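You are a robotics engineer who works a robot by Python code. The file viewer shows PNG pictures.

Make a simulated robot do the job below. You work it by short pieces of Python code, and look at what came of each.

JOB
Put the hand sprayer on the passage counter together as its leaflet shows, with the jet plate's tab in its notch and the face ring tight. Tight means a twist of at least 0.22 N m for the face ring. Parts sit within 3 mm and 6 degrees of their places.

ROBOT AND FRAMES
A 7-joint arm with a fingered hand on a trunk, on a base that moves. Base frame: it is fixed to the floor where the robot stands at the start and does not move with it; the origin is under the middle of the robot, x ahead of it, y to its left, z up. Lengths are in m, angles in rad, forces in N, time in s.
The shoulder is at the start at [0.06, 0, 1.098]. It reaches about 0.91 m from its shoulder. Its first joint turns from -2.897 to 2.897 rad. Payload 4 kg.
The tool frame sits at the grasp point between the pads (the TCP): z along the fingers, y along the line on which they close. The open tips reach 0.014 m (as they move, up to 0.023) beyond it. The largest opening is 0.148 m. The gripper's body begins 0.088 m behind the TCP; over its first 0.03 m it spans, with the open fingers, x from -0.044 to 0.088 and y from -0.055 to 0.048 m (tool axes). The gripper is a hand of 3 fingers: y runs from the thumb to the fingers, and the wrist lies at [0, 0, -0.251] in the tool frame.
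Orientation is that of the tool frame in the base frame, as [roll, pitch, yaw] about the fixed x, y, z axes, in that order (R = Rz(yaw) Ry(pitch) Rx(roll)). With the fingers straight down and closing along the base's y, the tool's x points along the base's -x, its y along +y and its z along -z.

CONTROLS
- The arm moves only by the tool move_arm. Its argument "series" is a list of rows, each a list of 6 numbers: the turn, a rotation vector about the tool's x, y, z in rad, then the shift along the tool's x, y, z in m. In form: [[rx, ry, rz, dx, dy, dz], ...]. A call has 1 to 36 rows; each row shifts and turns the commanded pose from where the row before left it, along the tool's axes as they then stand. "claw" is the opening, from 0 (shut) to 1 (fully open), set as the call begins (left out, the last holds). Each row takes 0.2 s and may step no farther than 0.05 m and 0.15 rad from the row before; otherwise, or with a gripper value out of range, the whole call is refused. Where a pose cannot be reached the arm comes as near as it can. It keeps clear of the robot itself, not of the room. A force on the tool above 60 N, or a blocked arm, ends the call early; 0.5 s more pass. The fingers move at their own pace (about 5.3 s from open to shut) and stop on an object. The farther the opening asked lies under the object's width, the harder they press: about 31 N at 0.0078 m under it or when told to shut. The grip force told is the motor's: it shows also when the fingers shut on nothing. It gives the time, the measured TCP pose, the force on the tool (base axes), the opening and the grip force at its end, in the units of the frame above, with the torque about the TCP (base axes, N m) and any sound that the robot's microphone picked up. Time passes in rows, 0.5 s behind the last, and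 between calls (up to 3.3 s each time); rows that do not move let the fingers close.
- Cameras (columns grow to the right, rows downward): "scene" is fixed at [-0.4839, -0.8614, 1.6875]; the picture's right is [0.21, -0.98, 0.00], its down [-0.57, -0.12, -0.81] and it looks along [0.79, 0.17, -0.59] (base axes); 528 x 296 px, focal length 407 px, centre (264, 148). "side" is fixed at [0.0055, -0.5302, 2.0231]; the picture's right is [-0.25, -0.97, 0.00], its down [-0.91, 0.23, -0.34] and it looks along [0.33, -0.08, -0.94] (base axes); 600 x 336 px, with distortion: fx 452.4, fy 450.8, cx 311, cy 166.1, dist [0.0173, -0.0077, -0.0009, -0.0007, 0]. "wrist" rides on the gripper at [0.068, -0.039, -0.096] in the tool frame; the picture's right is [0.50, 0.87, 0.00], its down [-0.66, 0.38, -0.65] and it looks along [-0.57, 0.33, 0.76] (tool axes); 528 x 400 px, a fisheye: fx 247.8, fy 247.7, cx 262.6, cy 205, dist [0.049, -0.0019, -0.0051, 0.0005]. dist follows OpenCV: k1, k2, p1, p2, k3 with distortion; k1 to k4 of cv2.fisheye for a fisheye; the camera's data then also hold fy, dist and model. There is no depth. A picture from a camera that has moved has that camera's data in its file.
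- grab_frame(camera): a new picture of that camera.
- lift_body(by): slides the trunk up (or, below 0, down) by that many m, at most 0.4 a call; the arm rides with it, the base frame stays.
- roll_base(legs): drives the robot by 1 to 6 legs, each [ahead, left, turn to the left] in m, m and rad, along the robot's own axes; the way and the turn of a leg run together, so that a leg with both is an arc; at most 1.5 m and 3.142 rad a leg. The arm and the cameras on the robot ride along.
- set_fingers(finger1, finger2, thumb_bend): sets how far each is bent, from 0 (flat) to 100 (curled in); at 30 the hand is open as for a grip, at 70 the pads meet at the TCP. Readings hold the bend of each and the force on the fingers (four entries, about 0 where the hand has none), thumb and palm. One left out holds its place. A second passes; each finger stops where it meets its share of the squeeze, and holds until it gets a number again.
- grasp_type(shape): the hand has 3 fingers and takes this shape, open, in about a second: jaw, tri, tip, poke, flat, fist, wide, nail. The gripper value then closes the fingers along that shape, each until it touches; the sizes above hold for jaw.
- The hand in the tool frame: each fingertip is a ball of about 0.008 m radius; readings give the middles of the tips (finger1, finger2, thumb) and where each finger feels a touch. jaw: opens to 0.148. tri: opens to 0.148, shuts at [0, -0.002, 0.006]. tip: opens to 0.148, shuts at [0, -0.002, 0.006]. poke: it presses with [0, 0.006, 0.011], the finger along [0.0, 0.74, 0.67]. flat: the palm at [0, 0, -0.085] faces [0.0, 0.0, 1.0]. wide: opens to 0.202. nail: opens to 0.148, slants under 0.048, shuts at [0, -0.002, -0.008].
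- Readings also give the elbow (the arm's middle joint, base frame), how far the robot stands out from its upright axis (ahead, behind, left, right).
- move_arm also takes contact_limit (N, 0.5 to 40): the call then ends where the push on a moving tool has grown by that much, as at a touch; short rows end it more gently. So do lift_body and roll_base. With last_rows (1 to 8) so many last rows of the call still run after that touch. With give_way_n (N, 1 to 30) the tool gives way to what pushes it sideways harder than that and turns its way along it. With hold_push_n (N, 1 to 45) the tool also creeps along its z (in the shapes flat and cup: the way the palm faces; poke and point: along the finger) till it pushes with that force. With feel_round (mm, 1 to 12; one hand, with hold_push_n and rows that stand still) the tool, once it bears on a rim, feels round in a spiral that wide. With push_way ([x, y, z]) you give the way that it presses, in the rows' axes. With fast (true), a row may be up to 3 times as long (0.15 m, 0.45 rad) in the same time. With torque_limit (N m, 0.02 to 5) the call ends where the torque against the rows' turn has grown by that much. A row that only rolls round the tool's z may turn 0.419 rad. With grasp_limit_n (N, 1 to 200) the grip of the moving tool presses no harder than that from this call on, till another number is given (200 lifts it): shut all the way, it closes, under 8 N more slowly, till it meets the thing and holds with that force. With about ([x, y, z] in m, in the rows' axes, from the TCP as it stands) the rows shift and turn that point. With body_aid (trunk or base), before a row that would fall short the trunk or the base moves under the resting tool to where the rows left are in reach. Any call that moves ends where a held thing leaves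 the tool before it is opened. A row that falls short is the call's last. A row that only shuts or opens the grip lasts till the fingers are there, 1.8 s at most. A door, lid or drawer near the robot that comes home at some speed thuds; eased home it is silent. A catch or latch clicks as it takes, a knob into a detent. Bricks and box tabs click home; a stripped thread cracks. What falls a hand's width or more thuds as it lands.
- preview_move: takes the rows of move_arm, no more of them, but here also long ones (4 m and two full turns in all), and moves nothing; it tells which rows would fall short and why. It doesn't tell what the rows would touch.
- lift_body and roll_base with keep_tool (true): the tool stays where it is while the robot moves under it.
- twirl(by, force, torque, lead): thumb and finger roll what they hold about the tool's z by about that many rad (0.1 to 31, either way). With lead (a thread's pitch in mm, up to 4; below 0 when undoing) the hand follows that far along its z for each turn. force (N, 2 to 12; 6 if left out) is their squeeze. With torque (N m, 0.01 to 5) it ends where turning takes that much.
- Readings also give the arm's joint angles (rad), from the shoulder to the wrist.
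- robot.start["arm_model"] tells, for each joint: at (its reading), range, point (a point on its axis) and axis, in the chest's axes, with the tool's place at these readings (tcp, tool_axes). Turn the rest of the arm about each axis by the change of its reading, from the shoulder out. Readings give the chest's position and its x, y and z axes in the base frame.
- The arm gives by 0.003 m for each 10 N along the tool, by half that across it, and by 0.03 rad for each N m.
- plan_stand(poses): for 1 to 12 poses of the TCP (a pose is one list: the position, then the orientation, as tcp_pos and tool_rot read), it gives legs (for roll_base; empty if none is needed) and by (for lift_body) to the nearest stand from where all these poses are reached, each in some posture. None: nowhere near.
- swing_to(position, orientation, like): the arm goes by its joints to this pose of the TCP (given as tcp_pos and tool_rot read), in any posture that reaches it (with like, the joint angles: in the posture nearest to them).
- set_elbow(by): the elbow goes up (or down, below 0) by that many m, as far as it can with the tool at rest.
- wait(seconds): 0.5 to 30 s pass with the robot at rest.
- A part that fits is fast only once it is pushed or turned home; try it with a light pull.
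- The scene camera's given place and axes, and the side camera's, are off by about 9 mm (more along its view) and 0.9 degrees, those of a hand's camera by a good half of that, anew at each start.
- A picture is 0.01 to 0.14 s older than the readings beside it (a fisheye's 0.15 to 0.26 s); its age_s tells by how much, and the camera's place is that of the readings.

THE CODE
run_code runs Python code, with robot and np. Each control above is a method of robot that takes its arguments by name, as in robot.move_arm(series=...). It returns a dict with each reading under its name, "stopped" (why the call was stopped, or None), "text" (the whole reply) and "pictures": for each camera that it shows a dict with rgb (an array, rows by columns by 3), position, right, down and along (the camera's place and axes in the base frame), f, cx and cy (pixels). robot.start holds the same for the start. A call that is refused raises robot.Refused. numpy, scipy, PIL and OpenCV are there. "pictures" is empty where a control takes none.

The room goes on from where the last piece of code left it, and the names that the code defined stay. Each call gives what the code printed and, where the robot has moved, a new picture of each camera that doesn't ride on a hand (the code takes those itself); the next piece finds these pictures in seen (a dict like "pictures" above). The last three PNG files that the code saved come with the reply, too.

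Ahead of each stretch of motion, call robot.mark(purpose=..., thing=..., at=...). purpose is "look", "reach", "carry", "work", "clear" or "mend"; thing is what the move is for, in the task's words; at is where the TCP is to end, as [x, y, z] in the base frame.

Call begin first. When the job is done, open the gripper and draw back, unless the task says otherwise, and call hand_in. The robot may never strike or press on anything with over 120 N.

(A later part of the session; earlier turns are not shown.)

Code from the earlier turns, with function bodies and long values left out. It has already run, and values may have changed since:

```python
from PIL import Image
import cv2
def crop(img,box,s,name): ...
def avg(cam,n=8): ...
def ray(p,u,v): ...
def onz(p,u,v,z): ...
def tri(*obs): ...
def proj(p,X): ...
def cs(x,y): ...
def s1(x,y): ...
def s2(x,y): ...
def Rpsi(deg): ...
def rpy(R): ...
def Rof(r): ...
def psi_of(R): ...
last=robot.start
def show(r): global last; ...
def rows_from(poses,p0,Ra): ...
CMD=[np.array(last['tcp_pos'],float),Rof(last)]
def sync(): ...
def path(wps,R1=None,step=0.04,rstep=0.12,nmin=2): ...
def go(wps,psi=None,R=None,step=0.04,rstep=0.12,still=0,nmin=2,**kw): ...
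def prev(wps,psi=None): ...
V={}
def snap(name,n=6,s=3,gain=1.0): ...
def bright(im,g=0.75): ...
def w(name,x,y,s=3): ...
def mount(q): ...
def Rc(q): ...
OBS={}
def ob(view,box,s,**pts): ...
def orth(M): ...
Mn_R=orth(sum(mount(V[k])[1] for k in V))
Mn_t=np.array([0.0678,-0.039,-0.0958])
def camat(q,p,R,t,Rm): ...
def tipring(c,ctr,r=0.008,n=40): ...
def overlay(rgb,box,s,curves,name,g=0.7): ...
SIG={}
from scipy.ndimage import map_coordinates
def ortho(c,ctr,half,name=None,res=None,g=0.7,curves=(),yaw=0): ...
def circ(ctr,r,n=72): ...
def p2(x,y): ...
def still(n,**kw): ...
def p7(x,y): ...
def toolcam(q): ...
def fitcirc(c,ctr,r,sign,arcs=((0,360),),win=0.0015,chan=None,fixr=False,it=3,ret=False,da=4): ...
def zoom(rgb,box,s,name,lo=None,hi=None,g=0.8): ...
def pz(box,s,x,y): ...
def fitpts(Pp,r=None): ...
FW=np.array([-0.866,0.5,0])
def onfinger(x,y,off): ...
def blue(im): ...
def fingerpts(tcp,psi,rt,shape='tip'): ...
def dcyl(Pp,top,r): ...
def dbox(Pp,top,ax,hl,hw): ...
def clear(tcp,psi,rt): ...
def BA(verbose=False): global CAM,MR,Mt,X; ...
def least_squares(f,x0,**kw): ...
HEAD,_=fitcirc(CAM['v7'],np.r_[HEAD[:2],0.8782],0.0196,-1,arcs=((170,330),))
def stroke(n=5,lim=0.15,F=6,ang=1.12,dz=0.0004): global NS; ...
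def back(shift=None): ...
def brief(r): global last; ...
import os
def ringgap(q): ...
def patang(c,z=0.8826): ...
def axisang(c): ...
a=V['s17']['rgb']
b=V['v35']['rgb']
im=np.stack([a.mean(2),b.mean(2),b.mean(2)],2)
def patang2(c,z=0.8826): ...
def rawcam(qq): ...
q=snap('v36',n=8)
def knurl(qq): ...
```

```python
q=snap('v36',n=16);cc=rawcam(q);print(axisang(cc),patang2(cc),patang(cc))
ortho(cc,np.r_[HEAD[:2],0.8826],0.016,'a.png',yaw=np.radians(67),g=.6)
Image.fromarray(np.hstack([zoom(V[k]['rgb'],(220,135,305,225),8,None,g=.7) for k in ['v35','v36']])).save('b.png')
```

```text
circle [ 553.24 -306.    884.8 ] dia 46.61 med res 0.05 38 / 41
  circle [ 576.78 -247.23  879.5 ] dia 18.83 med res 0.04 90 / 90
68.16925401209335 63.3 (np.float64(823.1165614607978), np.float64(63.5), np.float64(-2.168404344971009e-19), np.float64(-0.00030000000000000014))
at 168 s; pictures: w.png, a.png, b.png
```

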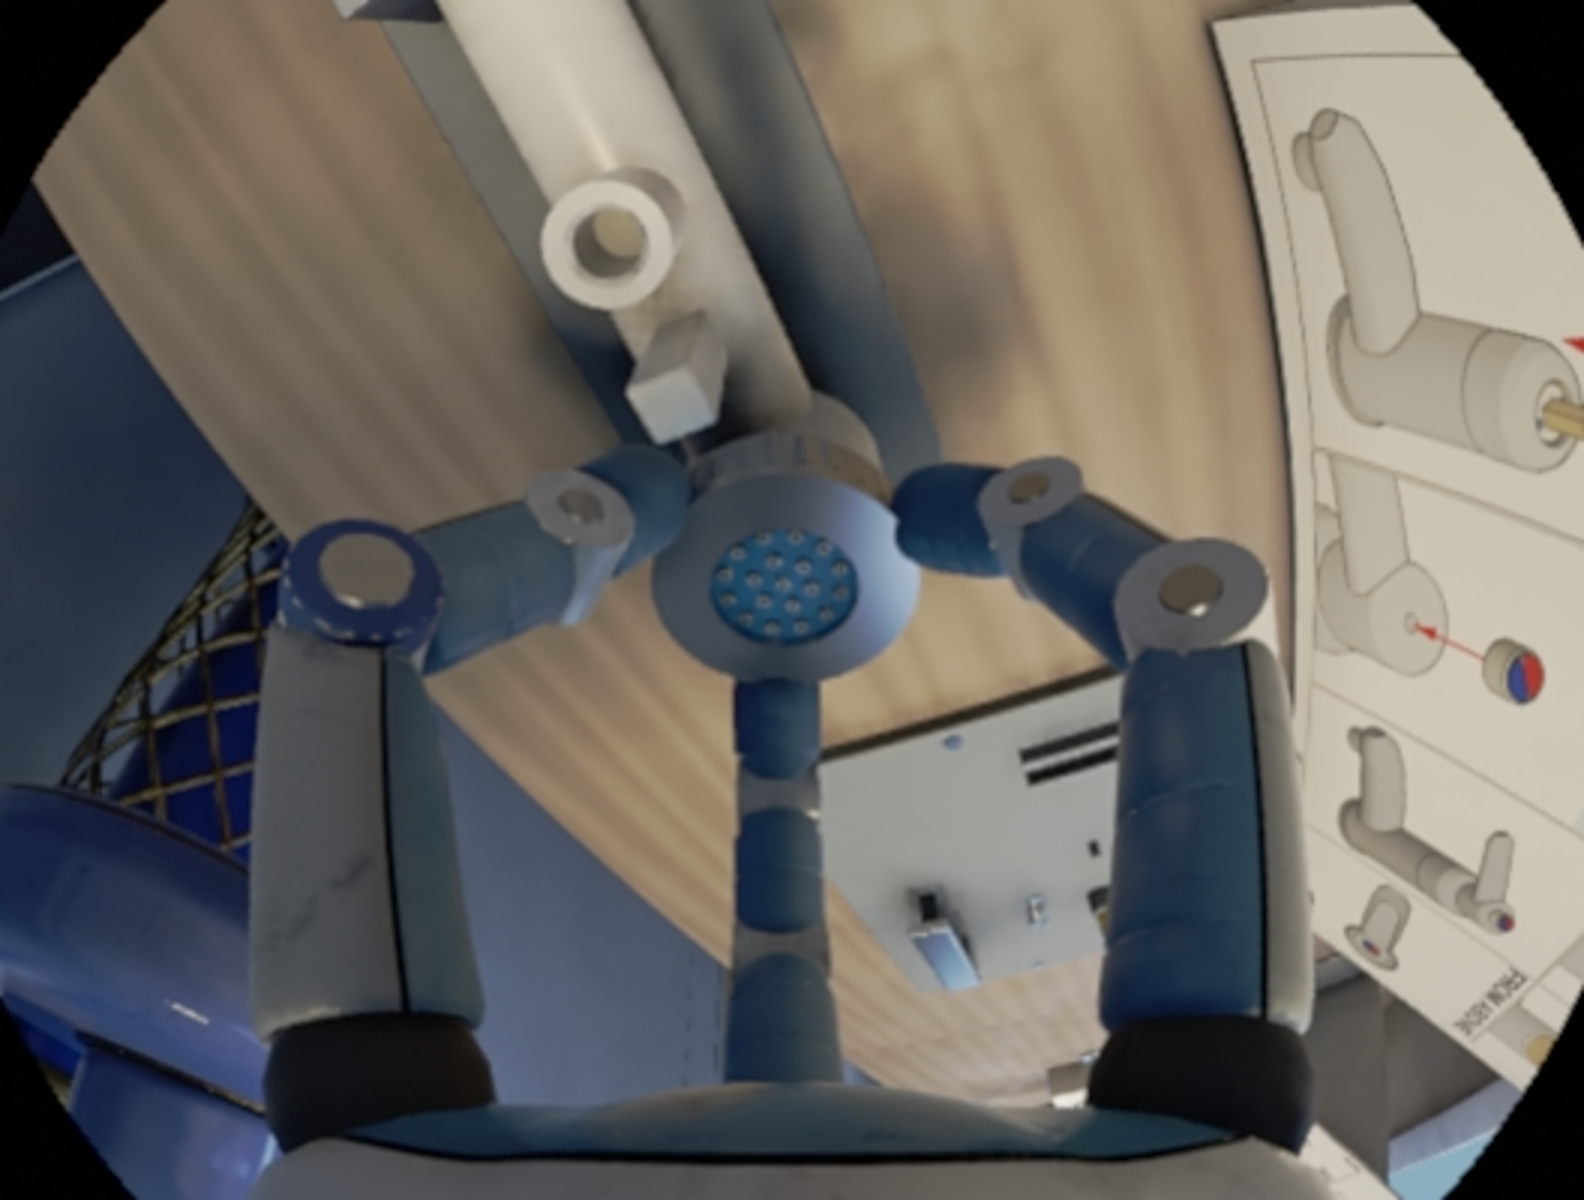

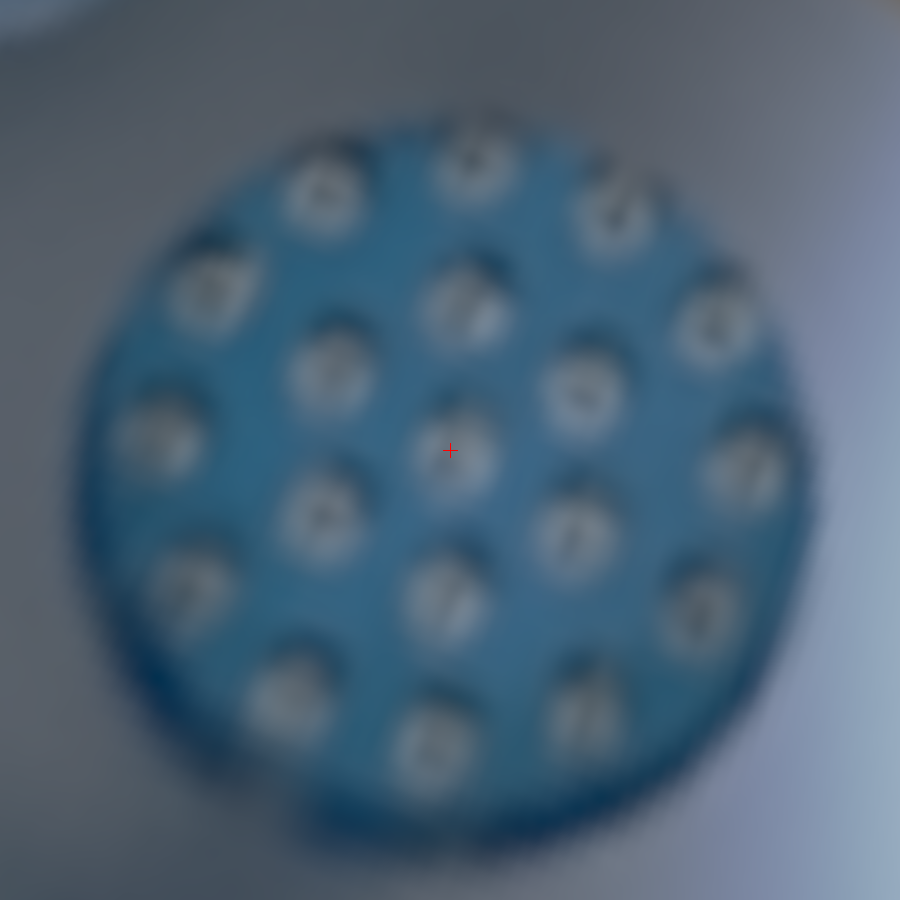

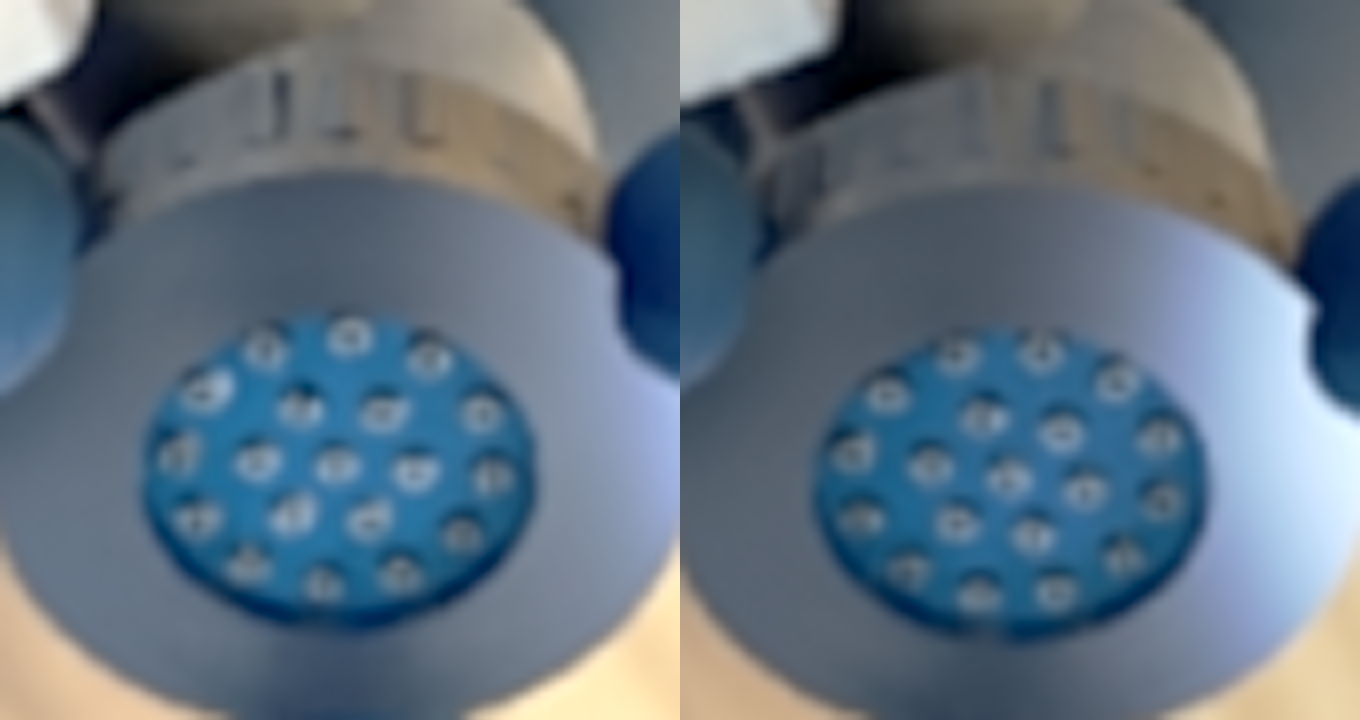

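```python
robot.mark(purpose='clear',thing='face ring',at=[0.552,-0.309,0.915])
still(1,claw=0.053/0.1482)
sync()
go([CMD[0]+[0,0,0.018],CMD[0]+[-0.001,-0.003,0.030]],-162,step=0.015,still=1)
q=snap('v37',n=12);cc=rawcam(q);print(axisang(cc),patang2(cc),patang(cc))
ortho(cc,np.r_[HEAD[:2],0.8826],0.016,'a.png',yaw=np.radians(67),g=.6)
```

```text
clock: 169.7 | tcp_pos: [0.5526, -0.3049, 0.8858] | tool_rot: [3.133, -0.008, 0.248] | contact_force: [0.4, 0.3, 0.3] | mean force: [1.25, 0.04, 0.34] | moment: [0.0, 0.05, 0.01] | finger_gap: 0.0516 | finger_force: 0.0 | finger forces: [0.0, 0.1, 0.0, 0.0, 0.0, 0.1] | psi -165.8
clock: 171.4 | tcp_pos: [0.5532, -0.3088, 0.9161] | tool_rot: [-3.135, -0.006, 0.31] | contact_force: [0.5, 0.1, 0.0] | moment: [0.0, 0.0, 0.0] | finger_gap: 0.0521 | finger_force: 0.0 | finger forces: [0.0, 0.0, 0.0, 0.0, 0.0, 0.0] | psi -162.2
  meas-cmd mm [ 1.6 -0.9  0.3] rot [ 0.0081 -0.0037 -0.0041]
  circle [ 553.59 -305.4   884.8 ] dia 46.24 med res 0.10 40 / 41
  circle [ 577.57 -247.25  879.5 ] dia 18.55 med res 0.04 90 / 90
67.5937032368883 62.7 (np.float64(807.072966108148), np.float64(62.0), np.float64(0.0005999999999999996), np.float64(0.0005999999999999996))
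at 171 s; pictures: scene, side, w.png, a.png
```

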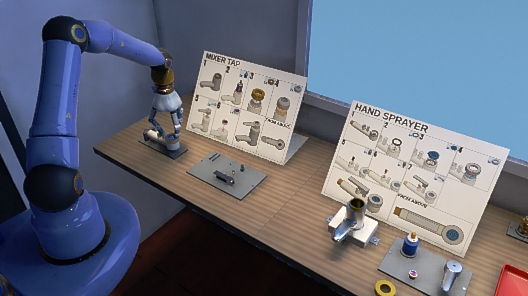

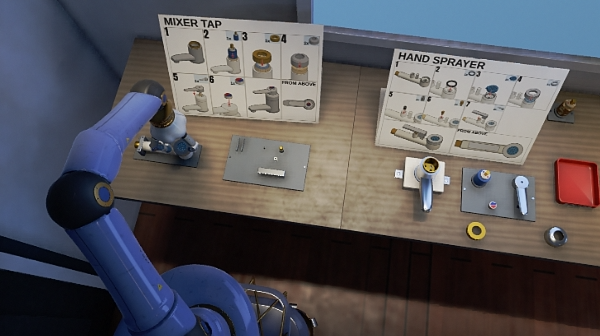

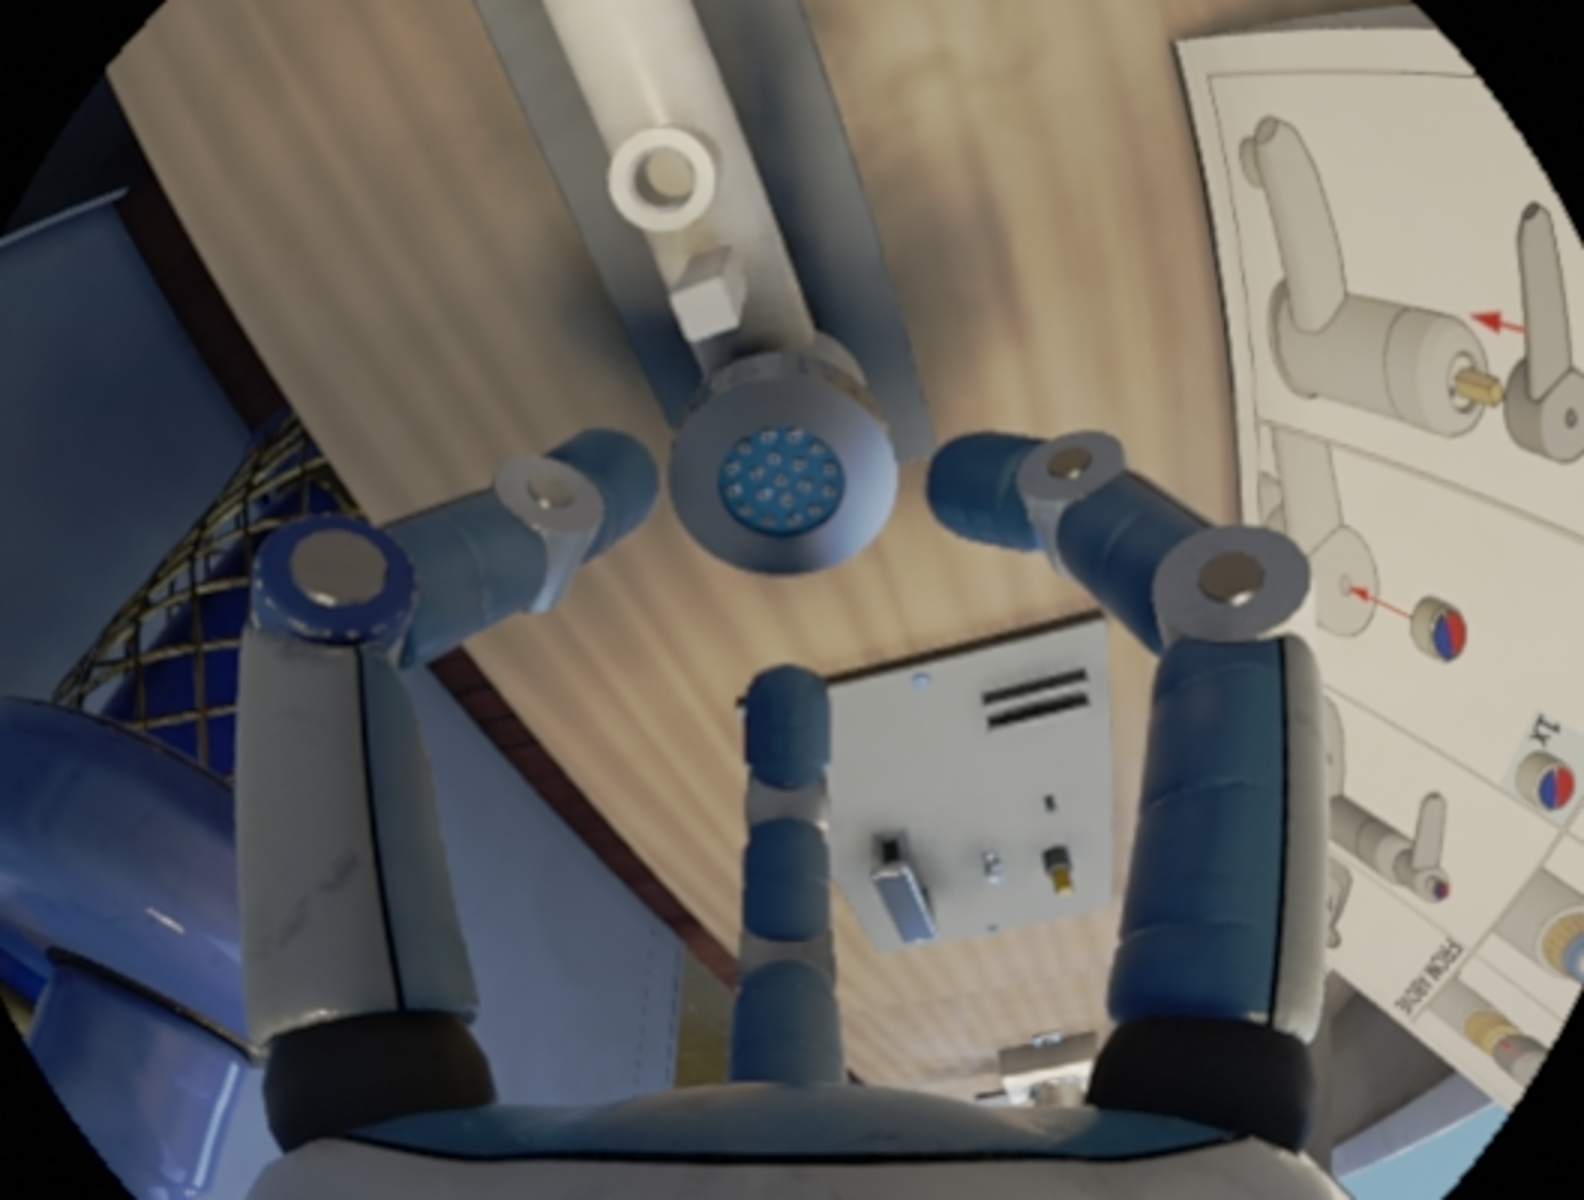

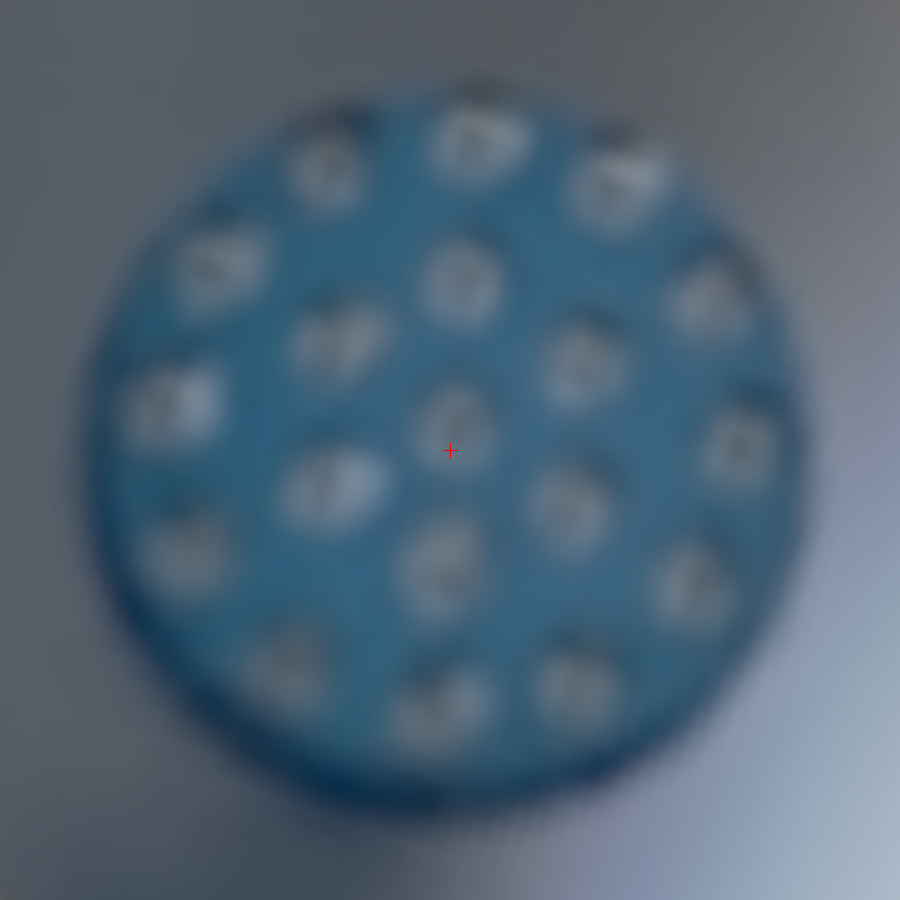

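```python
QUIET=False
for v in ['v34','v35']:
    for k in ['scr_l','bore','post']: OBS.pop((v,k),None)
ob('v37',(0,0),3,scr_l=(921,679),bore=(661,179),post=(705,309),plunger=(1064,890),mat_br=(1116,902),mat_fr=(879,953),scr_r=(992,928))
BA();c=CAM['v37'];CMD[0]=c['tcp'].copy();CMD[1]=c['R'].copy();print(c['tcp'])
robot.mark(purpose='reach',thing='spring',at=[0.4708,-0.5468,0.845])
T=np.r_[X['spring'][:2],0.872]
go([[0.525,-0.39,0.915],T+[0.008,0.025,0.018],T],-162,claw=0.0145/0.1482,step=0.03,still=2)
q=snap('v38',n=8)
zoom(q['rgb'],(215,115,315,215),10,'a.png',g=.7)
```

```text
cost 262 623 mount [ 0.2 -0.7 -4.   5.8  1.7 -7.4]
  res v37 mat_br [-1.6  0.7]
[ 0.55302938 -0.3084957   0.91623541]
clock: 174.3 | tcp_pos: [0.4722, -0.5476, 0.8726] | tool_rot: [3.141, -0.001, 0.317] | contact_force: [-0.1, 1.0, -0.1] | mean force: [0.12, -0.03, -0.26] | moment: [-0.02, 0.0, -0.01] | finger_gap: 0.0146 | finger_force: 0.1 | finger forces: [0.0, 0.1, 0.0, 0.0, 0.1, 0.1] | fingertips: [[0.0132, 0.0083, 0.004], [-0.013, 0.0082, 0.0061], [0.0, -0.0151, 0.0064]] | psi -161.8
  meas-cmd mm [ 1.4 -0.9  0.6] rot [-0.0003 -0.0011  0.0028]
at 174 s; pictures: scene, side, w.png, a.png
```

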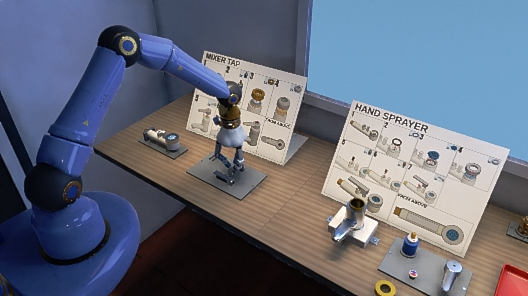

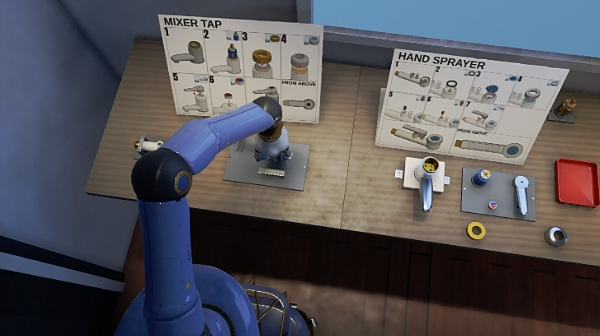

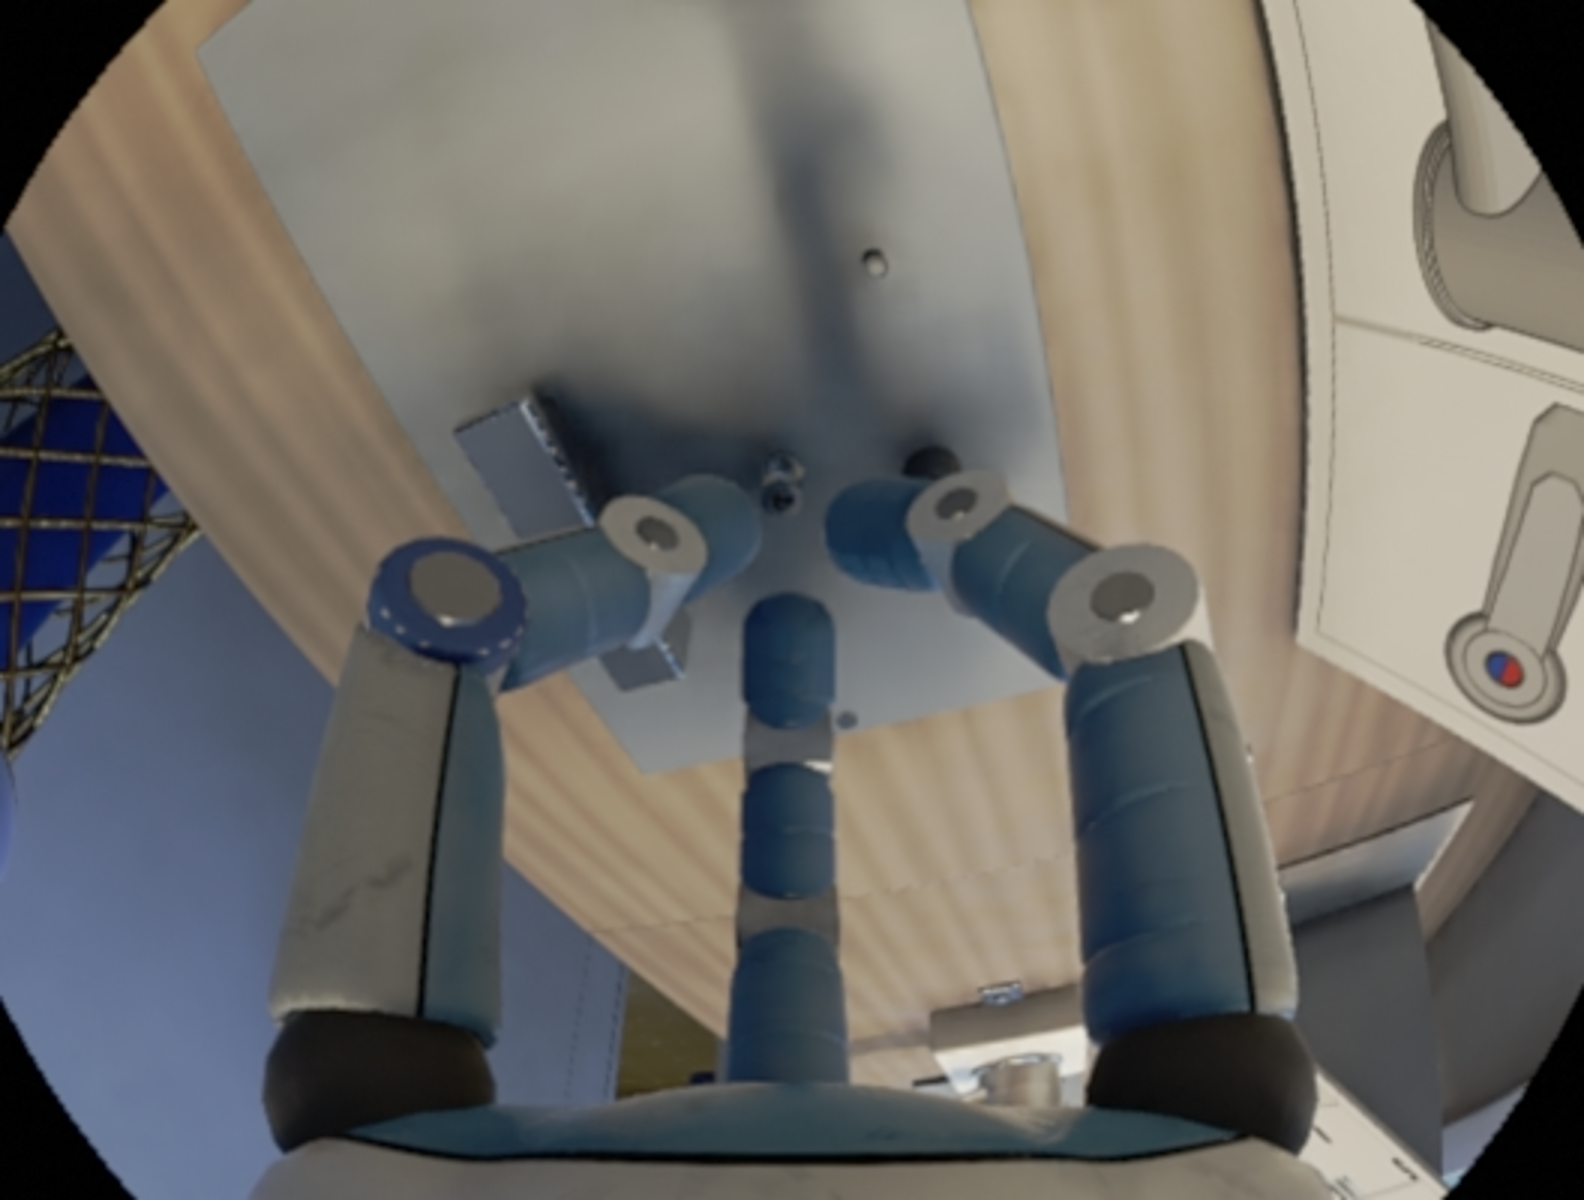

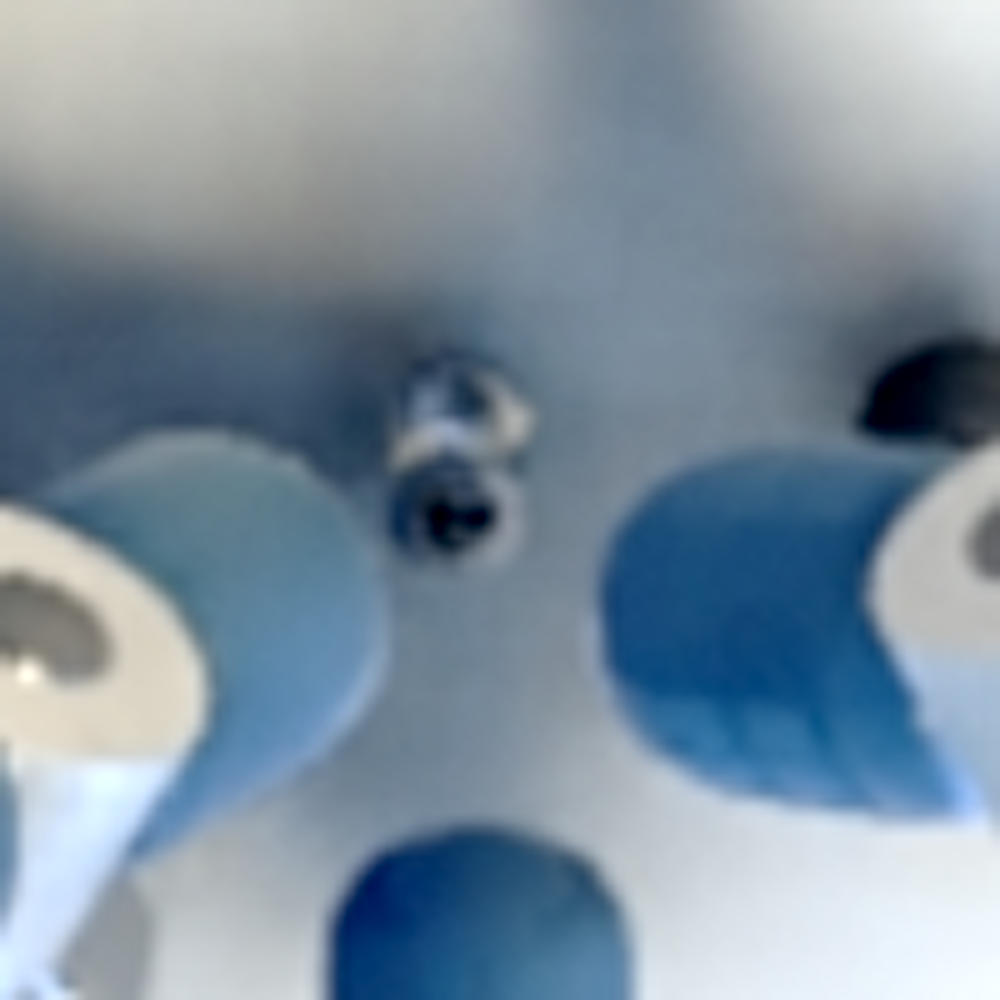

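```python
OBS.pop(('v37','mat_br'))
ob('v38',(0,0),3,mat_fl=(195,50),mat_fr=(642,775),scr_r=(847,720),lev_fl=(454,433),lev_bl=(527,400),lev_fr=(621,691),lev_br=(682,680))
ob('v38',(215,115),10,spring=(459,516))
for k in ['lev_fl','lev_bl','lev_fr','lev_br']: SIG[('v38',k)]=.6
BA();c=CAM['v38'];print(c['tcp'],X['spring'],c['R'][:,2])
T0=np.r_[X['spring'][:2],0.8440]
for ps in (-158,-160,-162,-164): print(ps,clear(T0,ps,15.3))
T=CMD[0]+T0-c['tcp']
r=go([T+[0,0,0.02],T],-161,step=0.005,contact_limit=2.5)
q=snap('v39',n=6);print(q['position']-q['R']@Mn_t)
zoom(q['rgb'],(215,135,315,235),10,'a.png',g=.6)
```

```text
cost 265 643 mount [ 0.3 -0.8 -4.   5.6  1.6 -7.6]
[ 0.47328967 -0.54690894  0.87220991] [ 0.47088158 -0.54697571  0.84106914] [ 0.00192669 -0.00174074 -0.99999663]
-158 [5.05988792 1.9996634  2.60157359]
-160 [4.06317688 1.9996634  3.40803077]
-162 [3.06519569 1.9996634  4.25006951]
-164 [2.02044617 1.9996634  5.12588007]
clock: 176.2 | tcp_pos: [0.4689, -0.5471, 0.8445] | tool_rot: [3.14, 0.001, 0.334] | contact_force: [0.9, 0.6, 0.5] | moment: [-0.02, -0.03, 0.0] | finger_gap: 0.0146 | finger_force: 0.0 | finger forces: [0.0, 0.0, 0.0, 0.0, 0.0, 0.0] | fingertips: [[0.0132, 0.0083, 0.004], [-0.013, 0.0082, 0.0061], [0.0, -0.0151, 0.0064]] | psi -160.9
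  meas-cmd mm [ 0.5 -0.3  0.7] rot [-0.0018  0.0004  0.0024]
[ 0.46889147 -0.54754679  0.84363008]
at 176 s; pictures: scene, side, w.png, a.png
```

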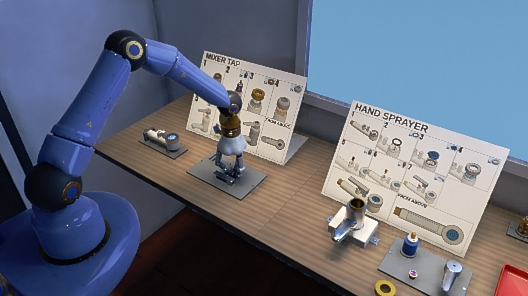

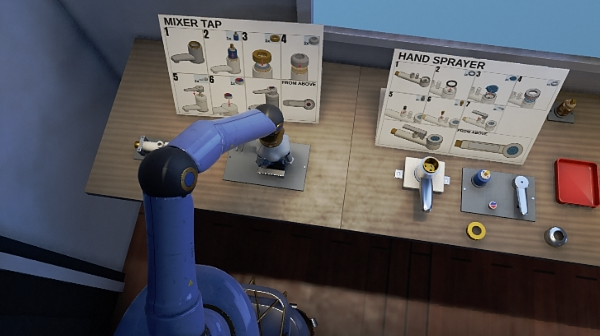

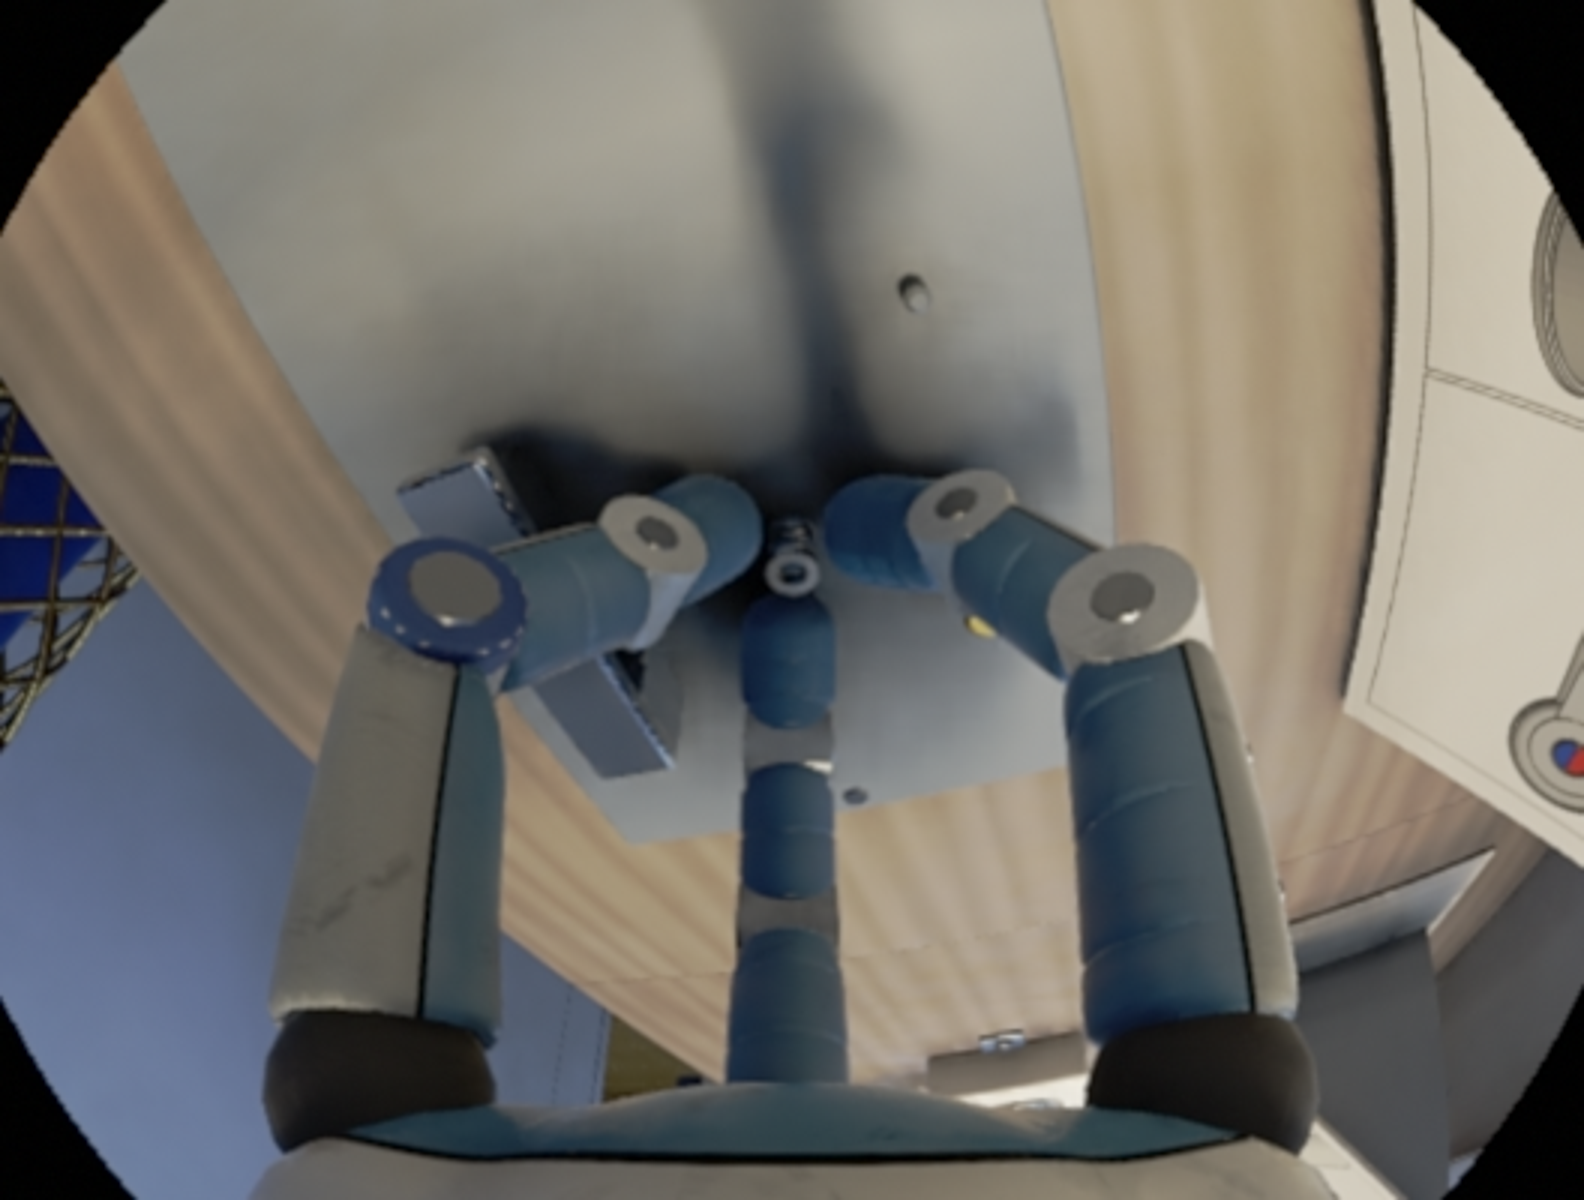

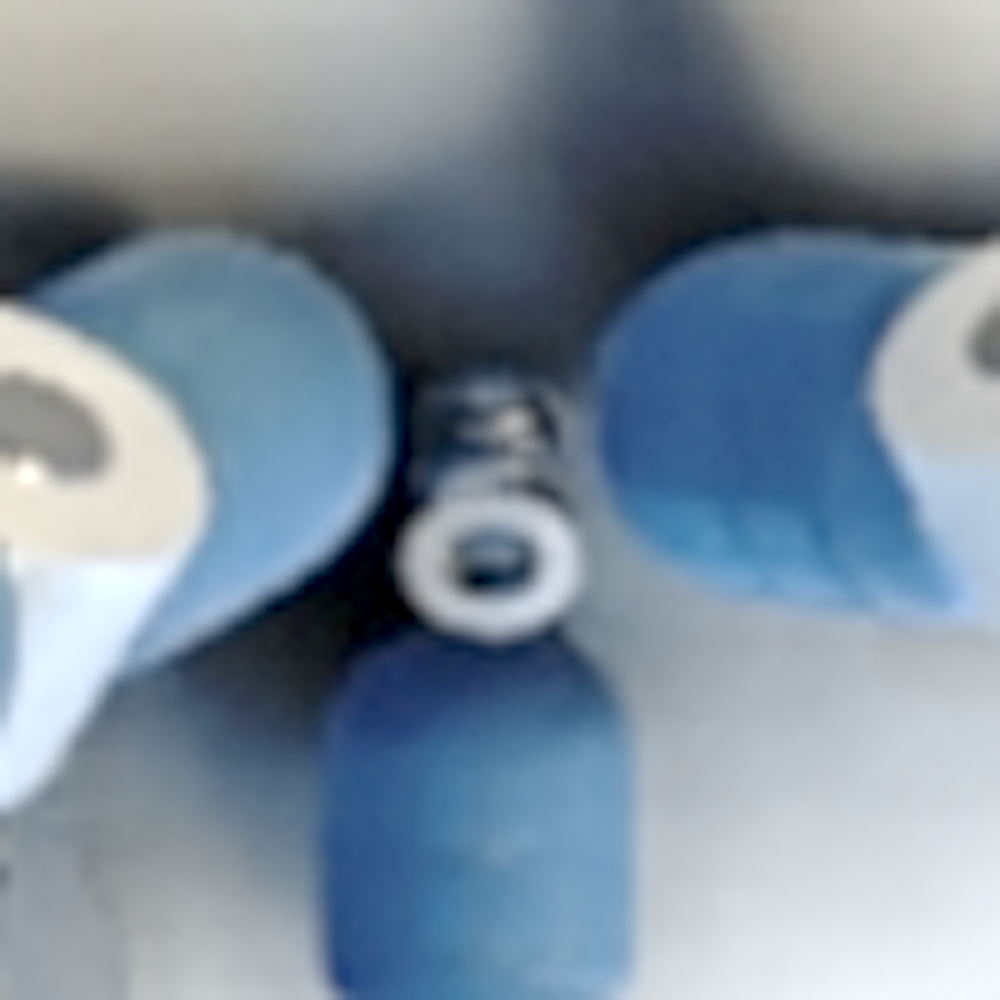

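```python
still(4,claw=0,grasp_limit_n=5)
q=snap('v40',n=6);a=zoom(q['rgb'],(235,155,295,215),10,None,g=.6)
if min(np.array(last['finger forces'])[[0,1,4]])>1:
    robot.mark(purpose='carry',thing='spring',at=[0.5777,-0.2473,0.894])
    go([CMD[0]+[0,0,0.016]],step=0.004,contact_limit=4)
q=snap('v41',n=8)
Image.fromarray(np.hstack([a,zoom(q['rgb'],(235,155,295,215),10,None,g=.6)])).save('a.png')
```

```text
clock: 177.8 | tcp_pos: [0.469, -0.5471, 0.8447] | tool_rot: [3.138, 0.001, 0.334] | contact_force: [1.7, -0.7, -0.2] | mean force: [0.06, -0.07, 0.2] | moment: [0.0, -0.01, 0.04] | finger_gap: 0.0058 | finger_force: 5.2 | finger forces: [4.7, 4.8, 0.0, 0.1, 4.0, 0.1] | fingertips: [[0.0101, 0.0062, 0.0053], [-0.0089, 0.0036, 0.0062], [0.0003, -0.0098, 0.0044]] | touch: [[0.005, 0.0036, 0.0062], [-0.0024, 0.002, 0.0056], [0.0005, -0.004, 0.0052]] | psi -160.9
clock: 179.2 | tcp_pos: [0.4676, -0.5474, 0.8594] | tool_rot: [3.138, -0.001, 0.334] | contact_force: [-0.6, -0.2, 0.4] | moment: [0.0, 0.01, -0.02] | finger_gap: 0.0058 | finger_force: 4.5 | finger forces: [4.6, 4.7, 0.1, 0.1, 3.9, 0.1] | fingertips: [[0.0101, 0.0062, 0.0053], [-0.0089, 0.0036, 0.0062], [0.0003, -0.0098, 0.0044]] | touch: [[0.0042, 0.0044, 0.006], [-0.0035, 0.0024, 0.0061], [0.0006, -0.0036, 0.0052]] | psi -160.9
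  meas-cmd mm [-0.8 -0.6 -0.4] rot [-0.0031 -0.0021  0.0024]
at 179 s; pictures: scene, side, w.png, a.png
```

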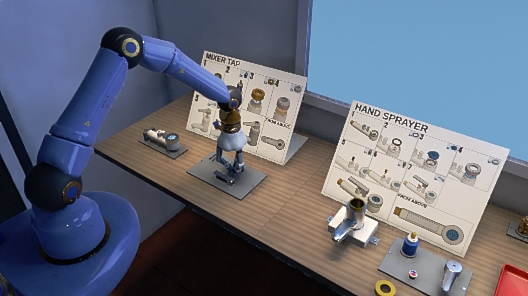

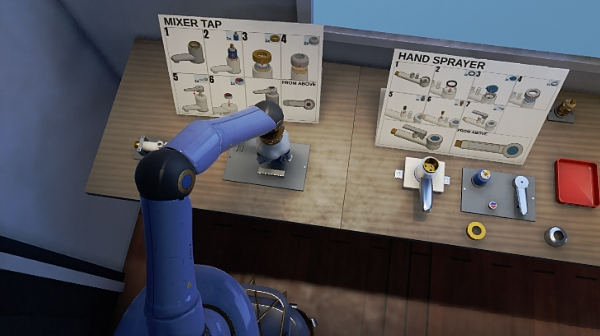

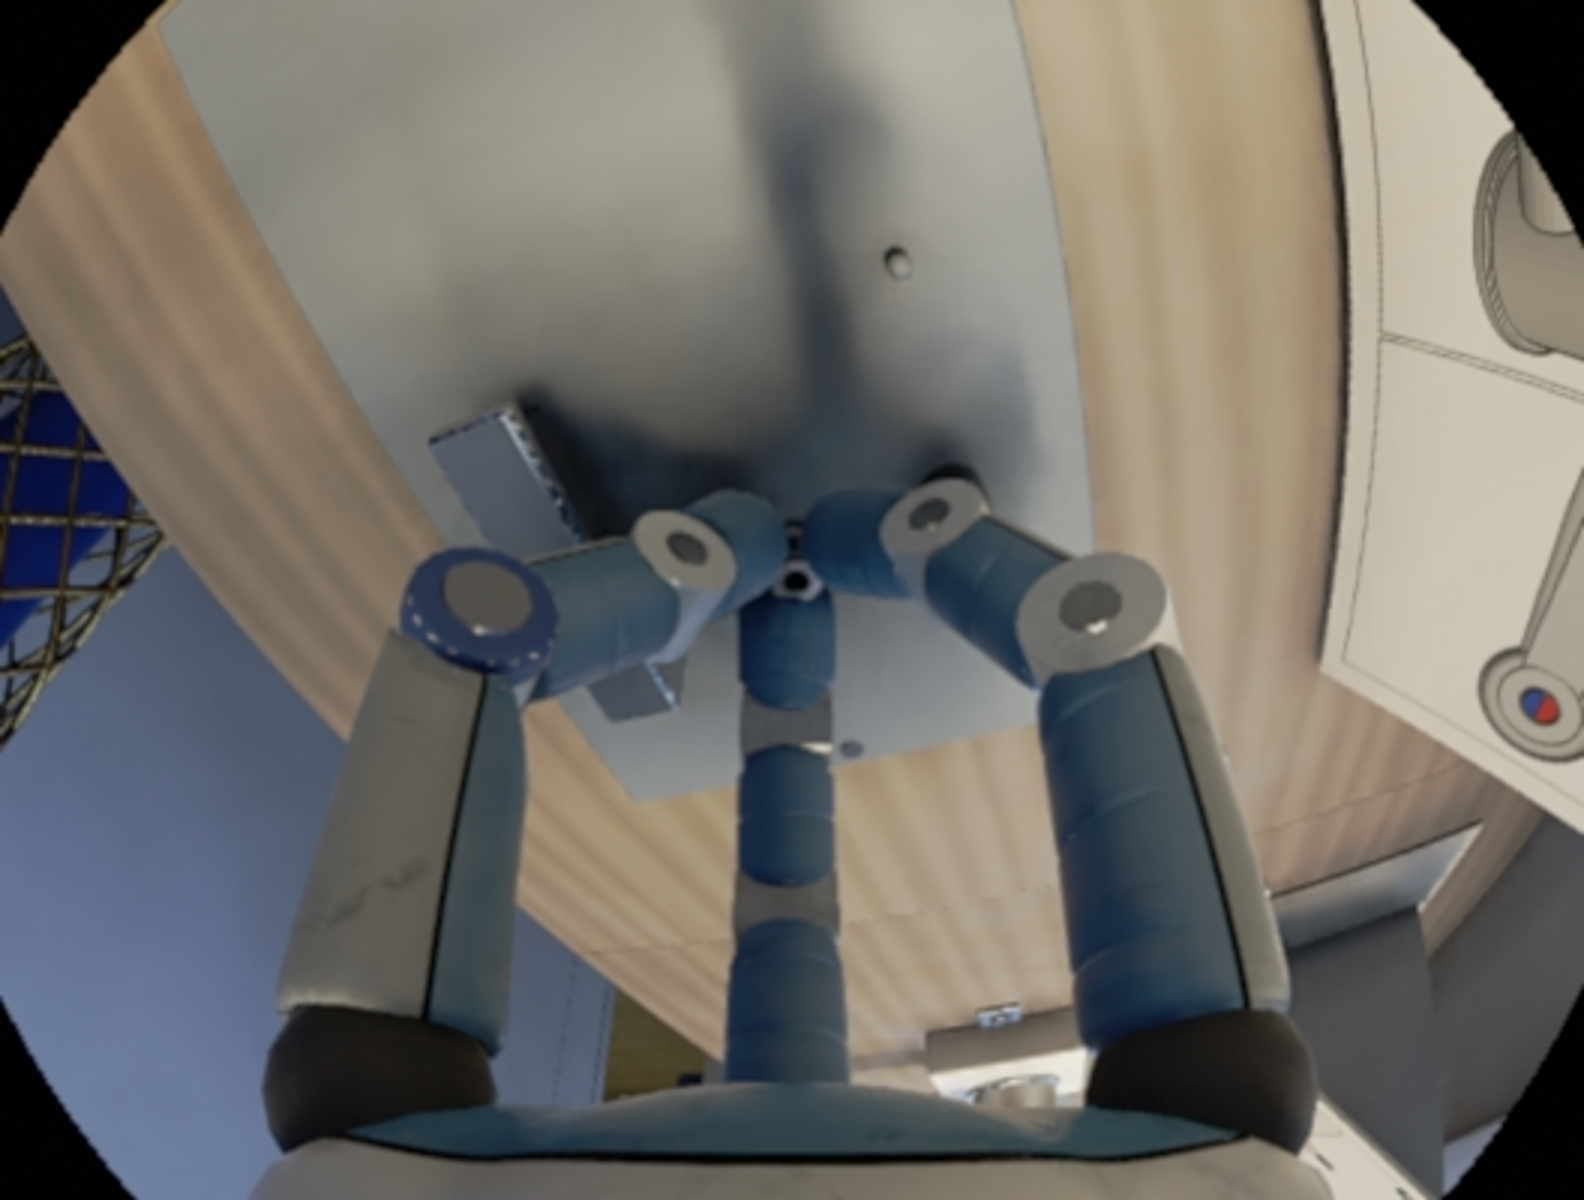

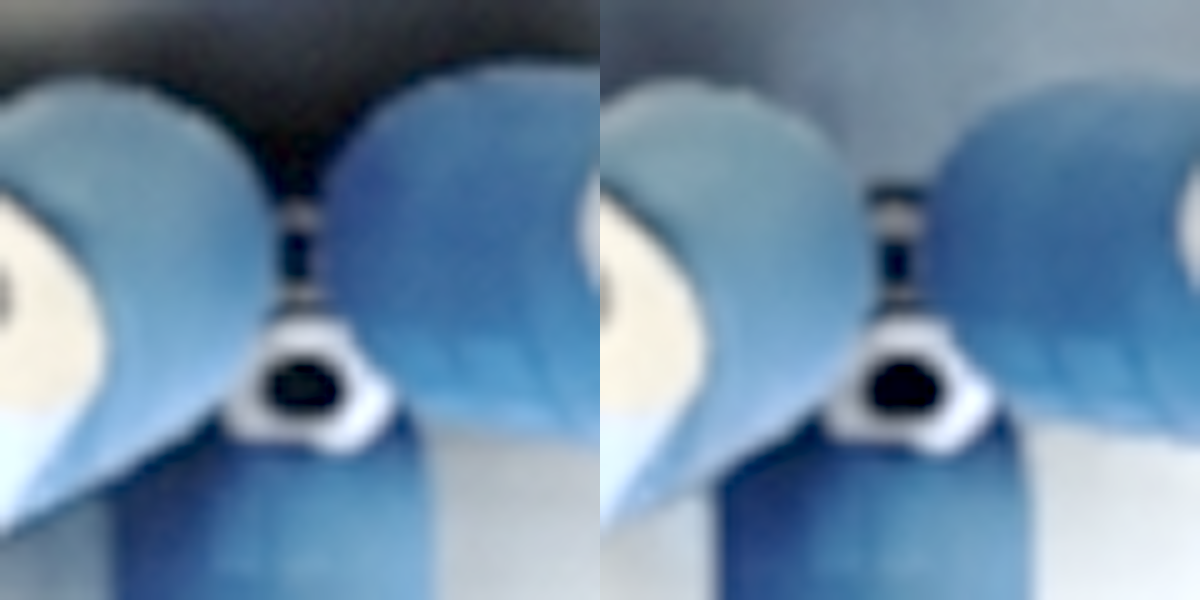

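```python
ct=toolcam(V['v41'])
print('before',onz(ct,*pz((215,135),10,490,564),0.003),onz(ct,*pz((215,135),10,490,372),0.017)+FW*0.0047)
st=onz(ct,*pz((235,155),10,303,388),0.003);sb=onz(ct,*pz((235,155),10,298,180),0.017)+FW*0.0047;print('now',st,sb)
CMD[0]=(V['v41']['tcp']+V['v41']['position']-V['v41']['R']@Mn_t)/2;CMD[1]=rawcam(V['v41'])['R']
T=np.r_[(X['bore']-Rpsi(-203)@[0,0.0008,0])[:2],0.906]
go([CMD[0]+[0.004,0.012,0.03],[0.53,-0.39,0.925],T+[-0.005,-0.014,0.017],T],-203,step=0.03,still=2)
q=snap('v42',n=8)
zoom(q['rgb'],(215,125,315,225),10,'a.png',g=.6)
```

```text
before [0.00058207 0.00012663 0.003     ] [-0.00103779  0.0010214   0.017     ]
now [-0.0004356   0.00152318  0.003     ] [-0.00126966  0.0016798   0.017     ]
clock: 182.7 | tcp_pos: [0.576, -0.2459, 0.9051] | tool_rot: [3.138, 0.002, -0.396] | contact_force: [-0.7, 0.1, -0.2] | mean force: [0.59, 0.38, -0.41] | moment: [-0.01, -0.01, 0.0] | finger_gap: 0.0064 | finger_force: 5.0 | finger forces: [4.5, 4.8, 0.0, 0.0, 3.8, 0.0] | fingertips: [[0.0101, 0.0054, 0.0068], [-0.0089, 0.0036, 0.0062], [0.0003, -0.0098, 0.0044]] | touch: [[0.0045, 0.0027, 0.0058], [-0.0025, 0.002, 0.0056], [0.0006, -0.0034, 0.0051]] | psi 157.3
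  meas-cmd mm [-2.   0.5 -0.9] rot [-0.0025  0.0032  0.0054]
at 183 s; pictures: scene, side, w.png, a.png
```

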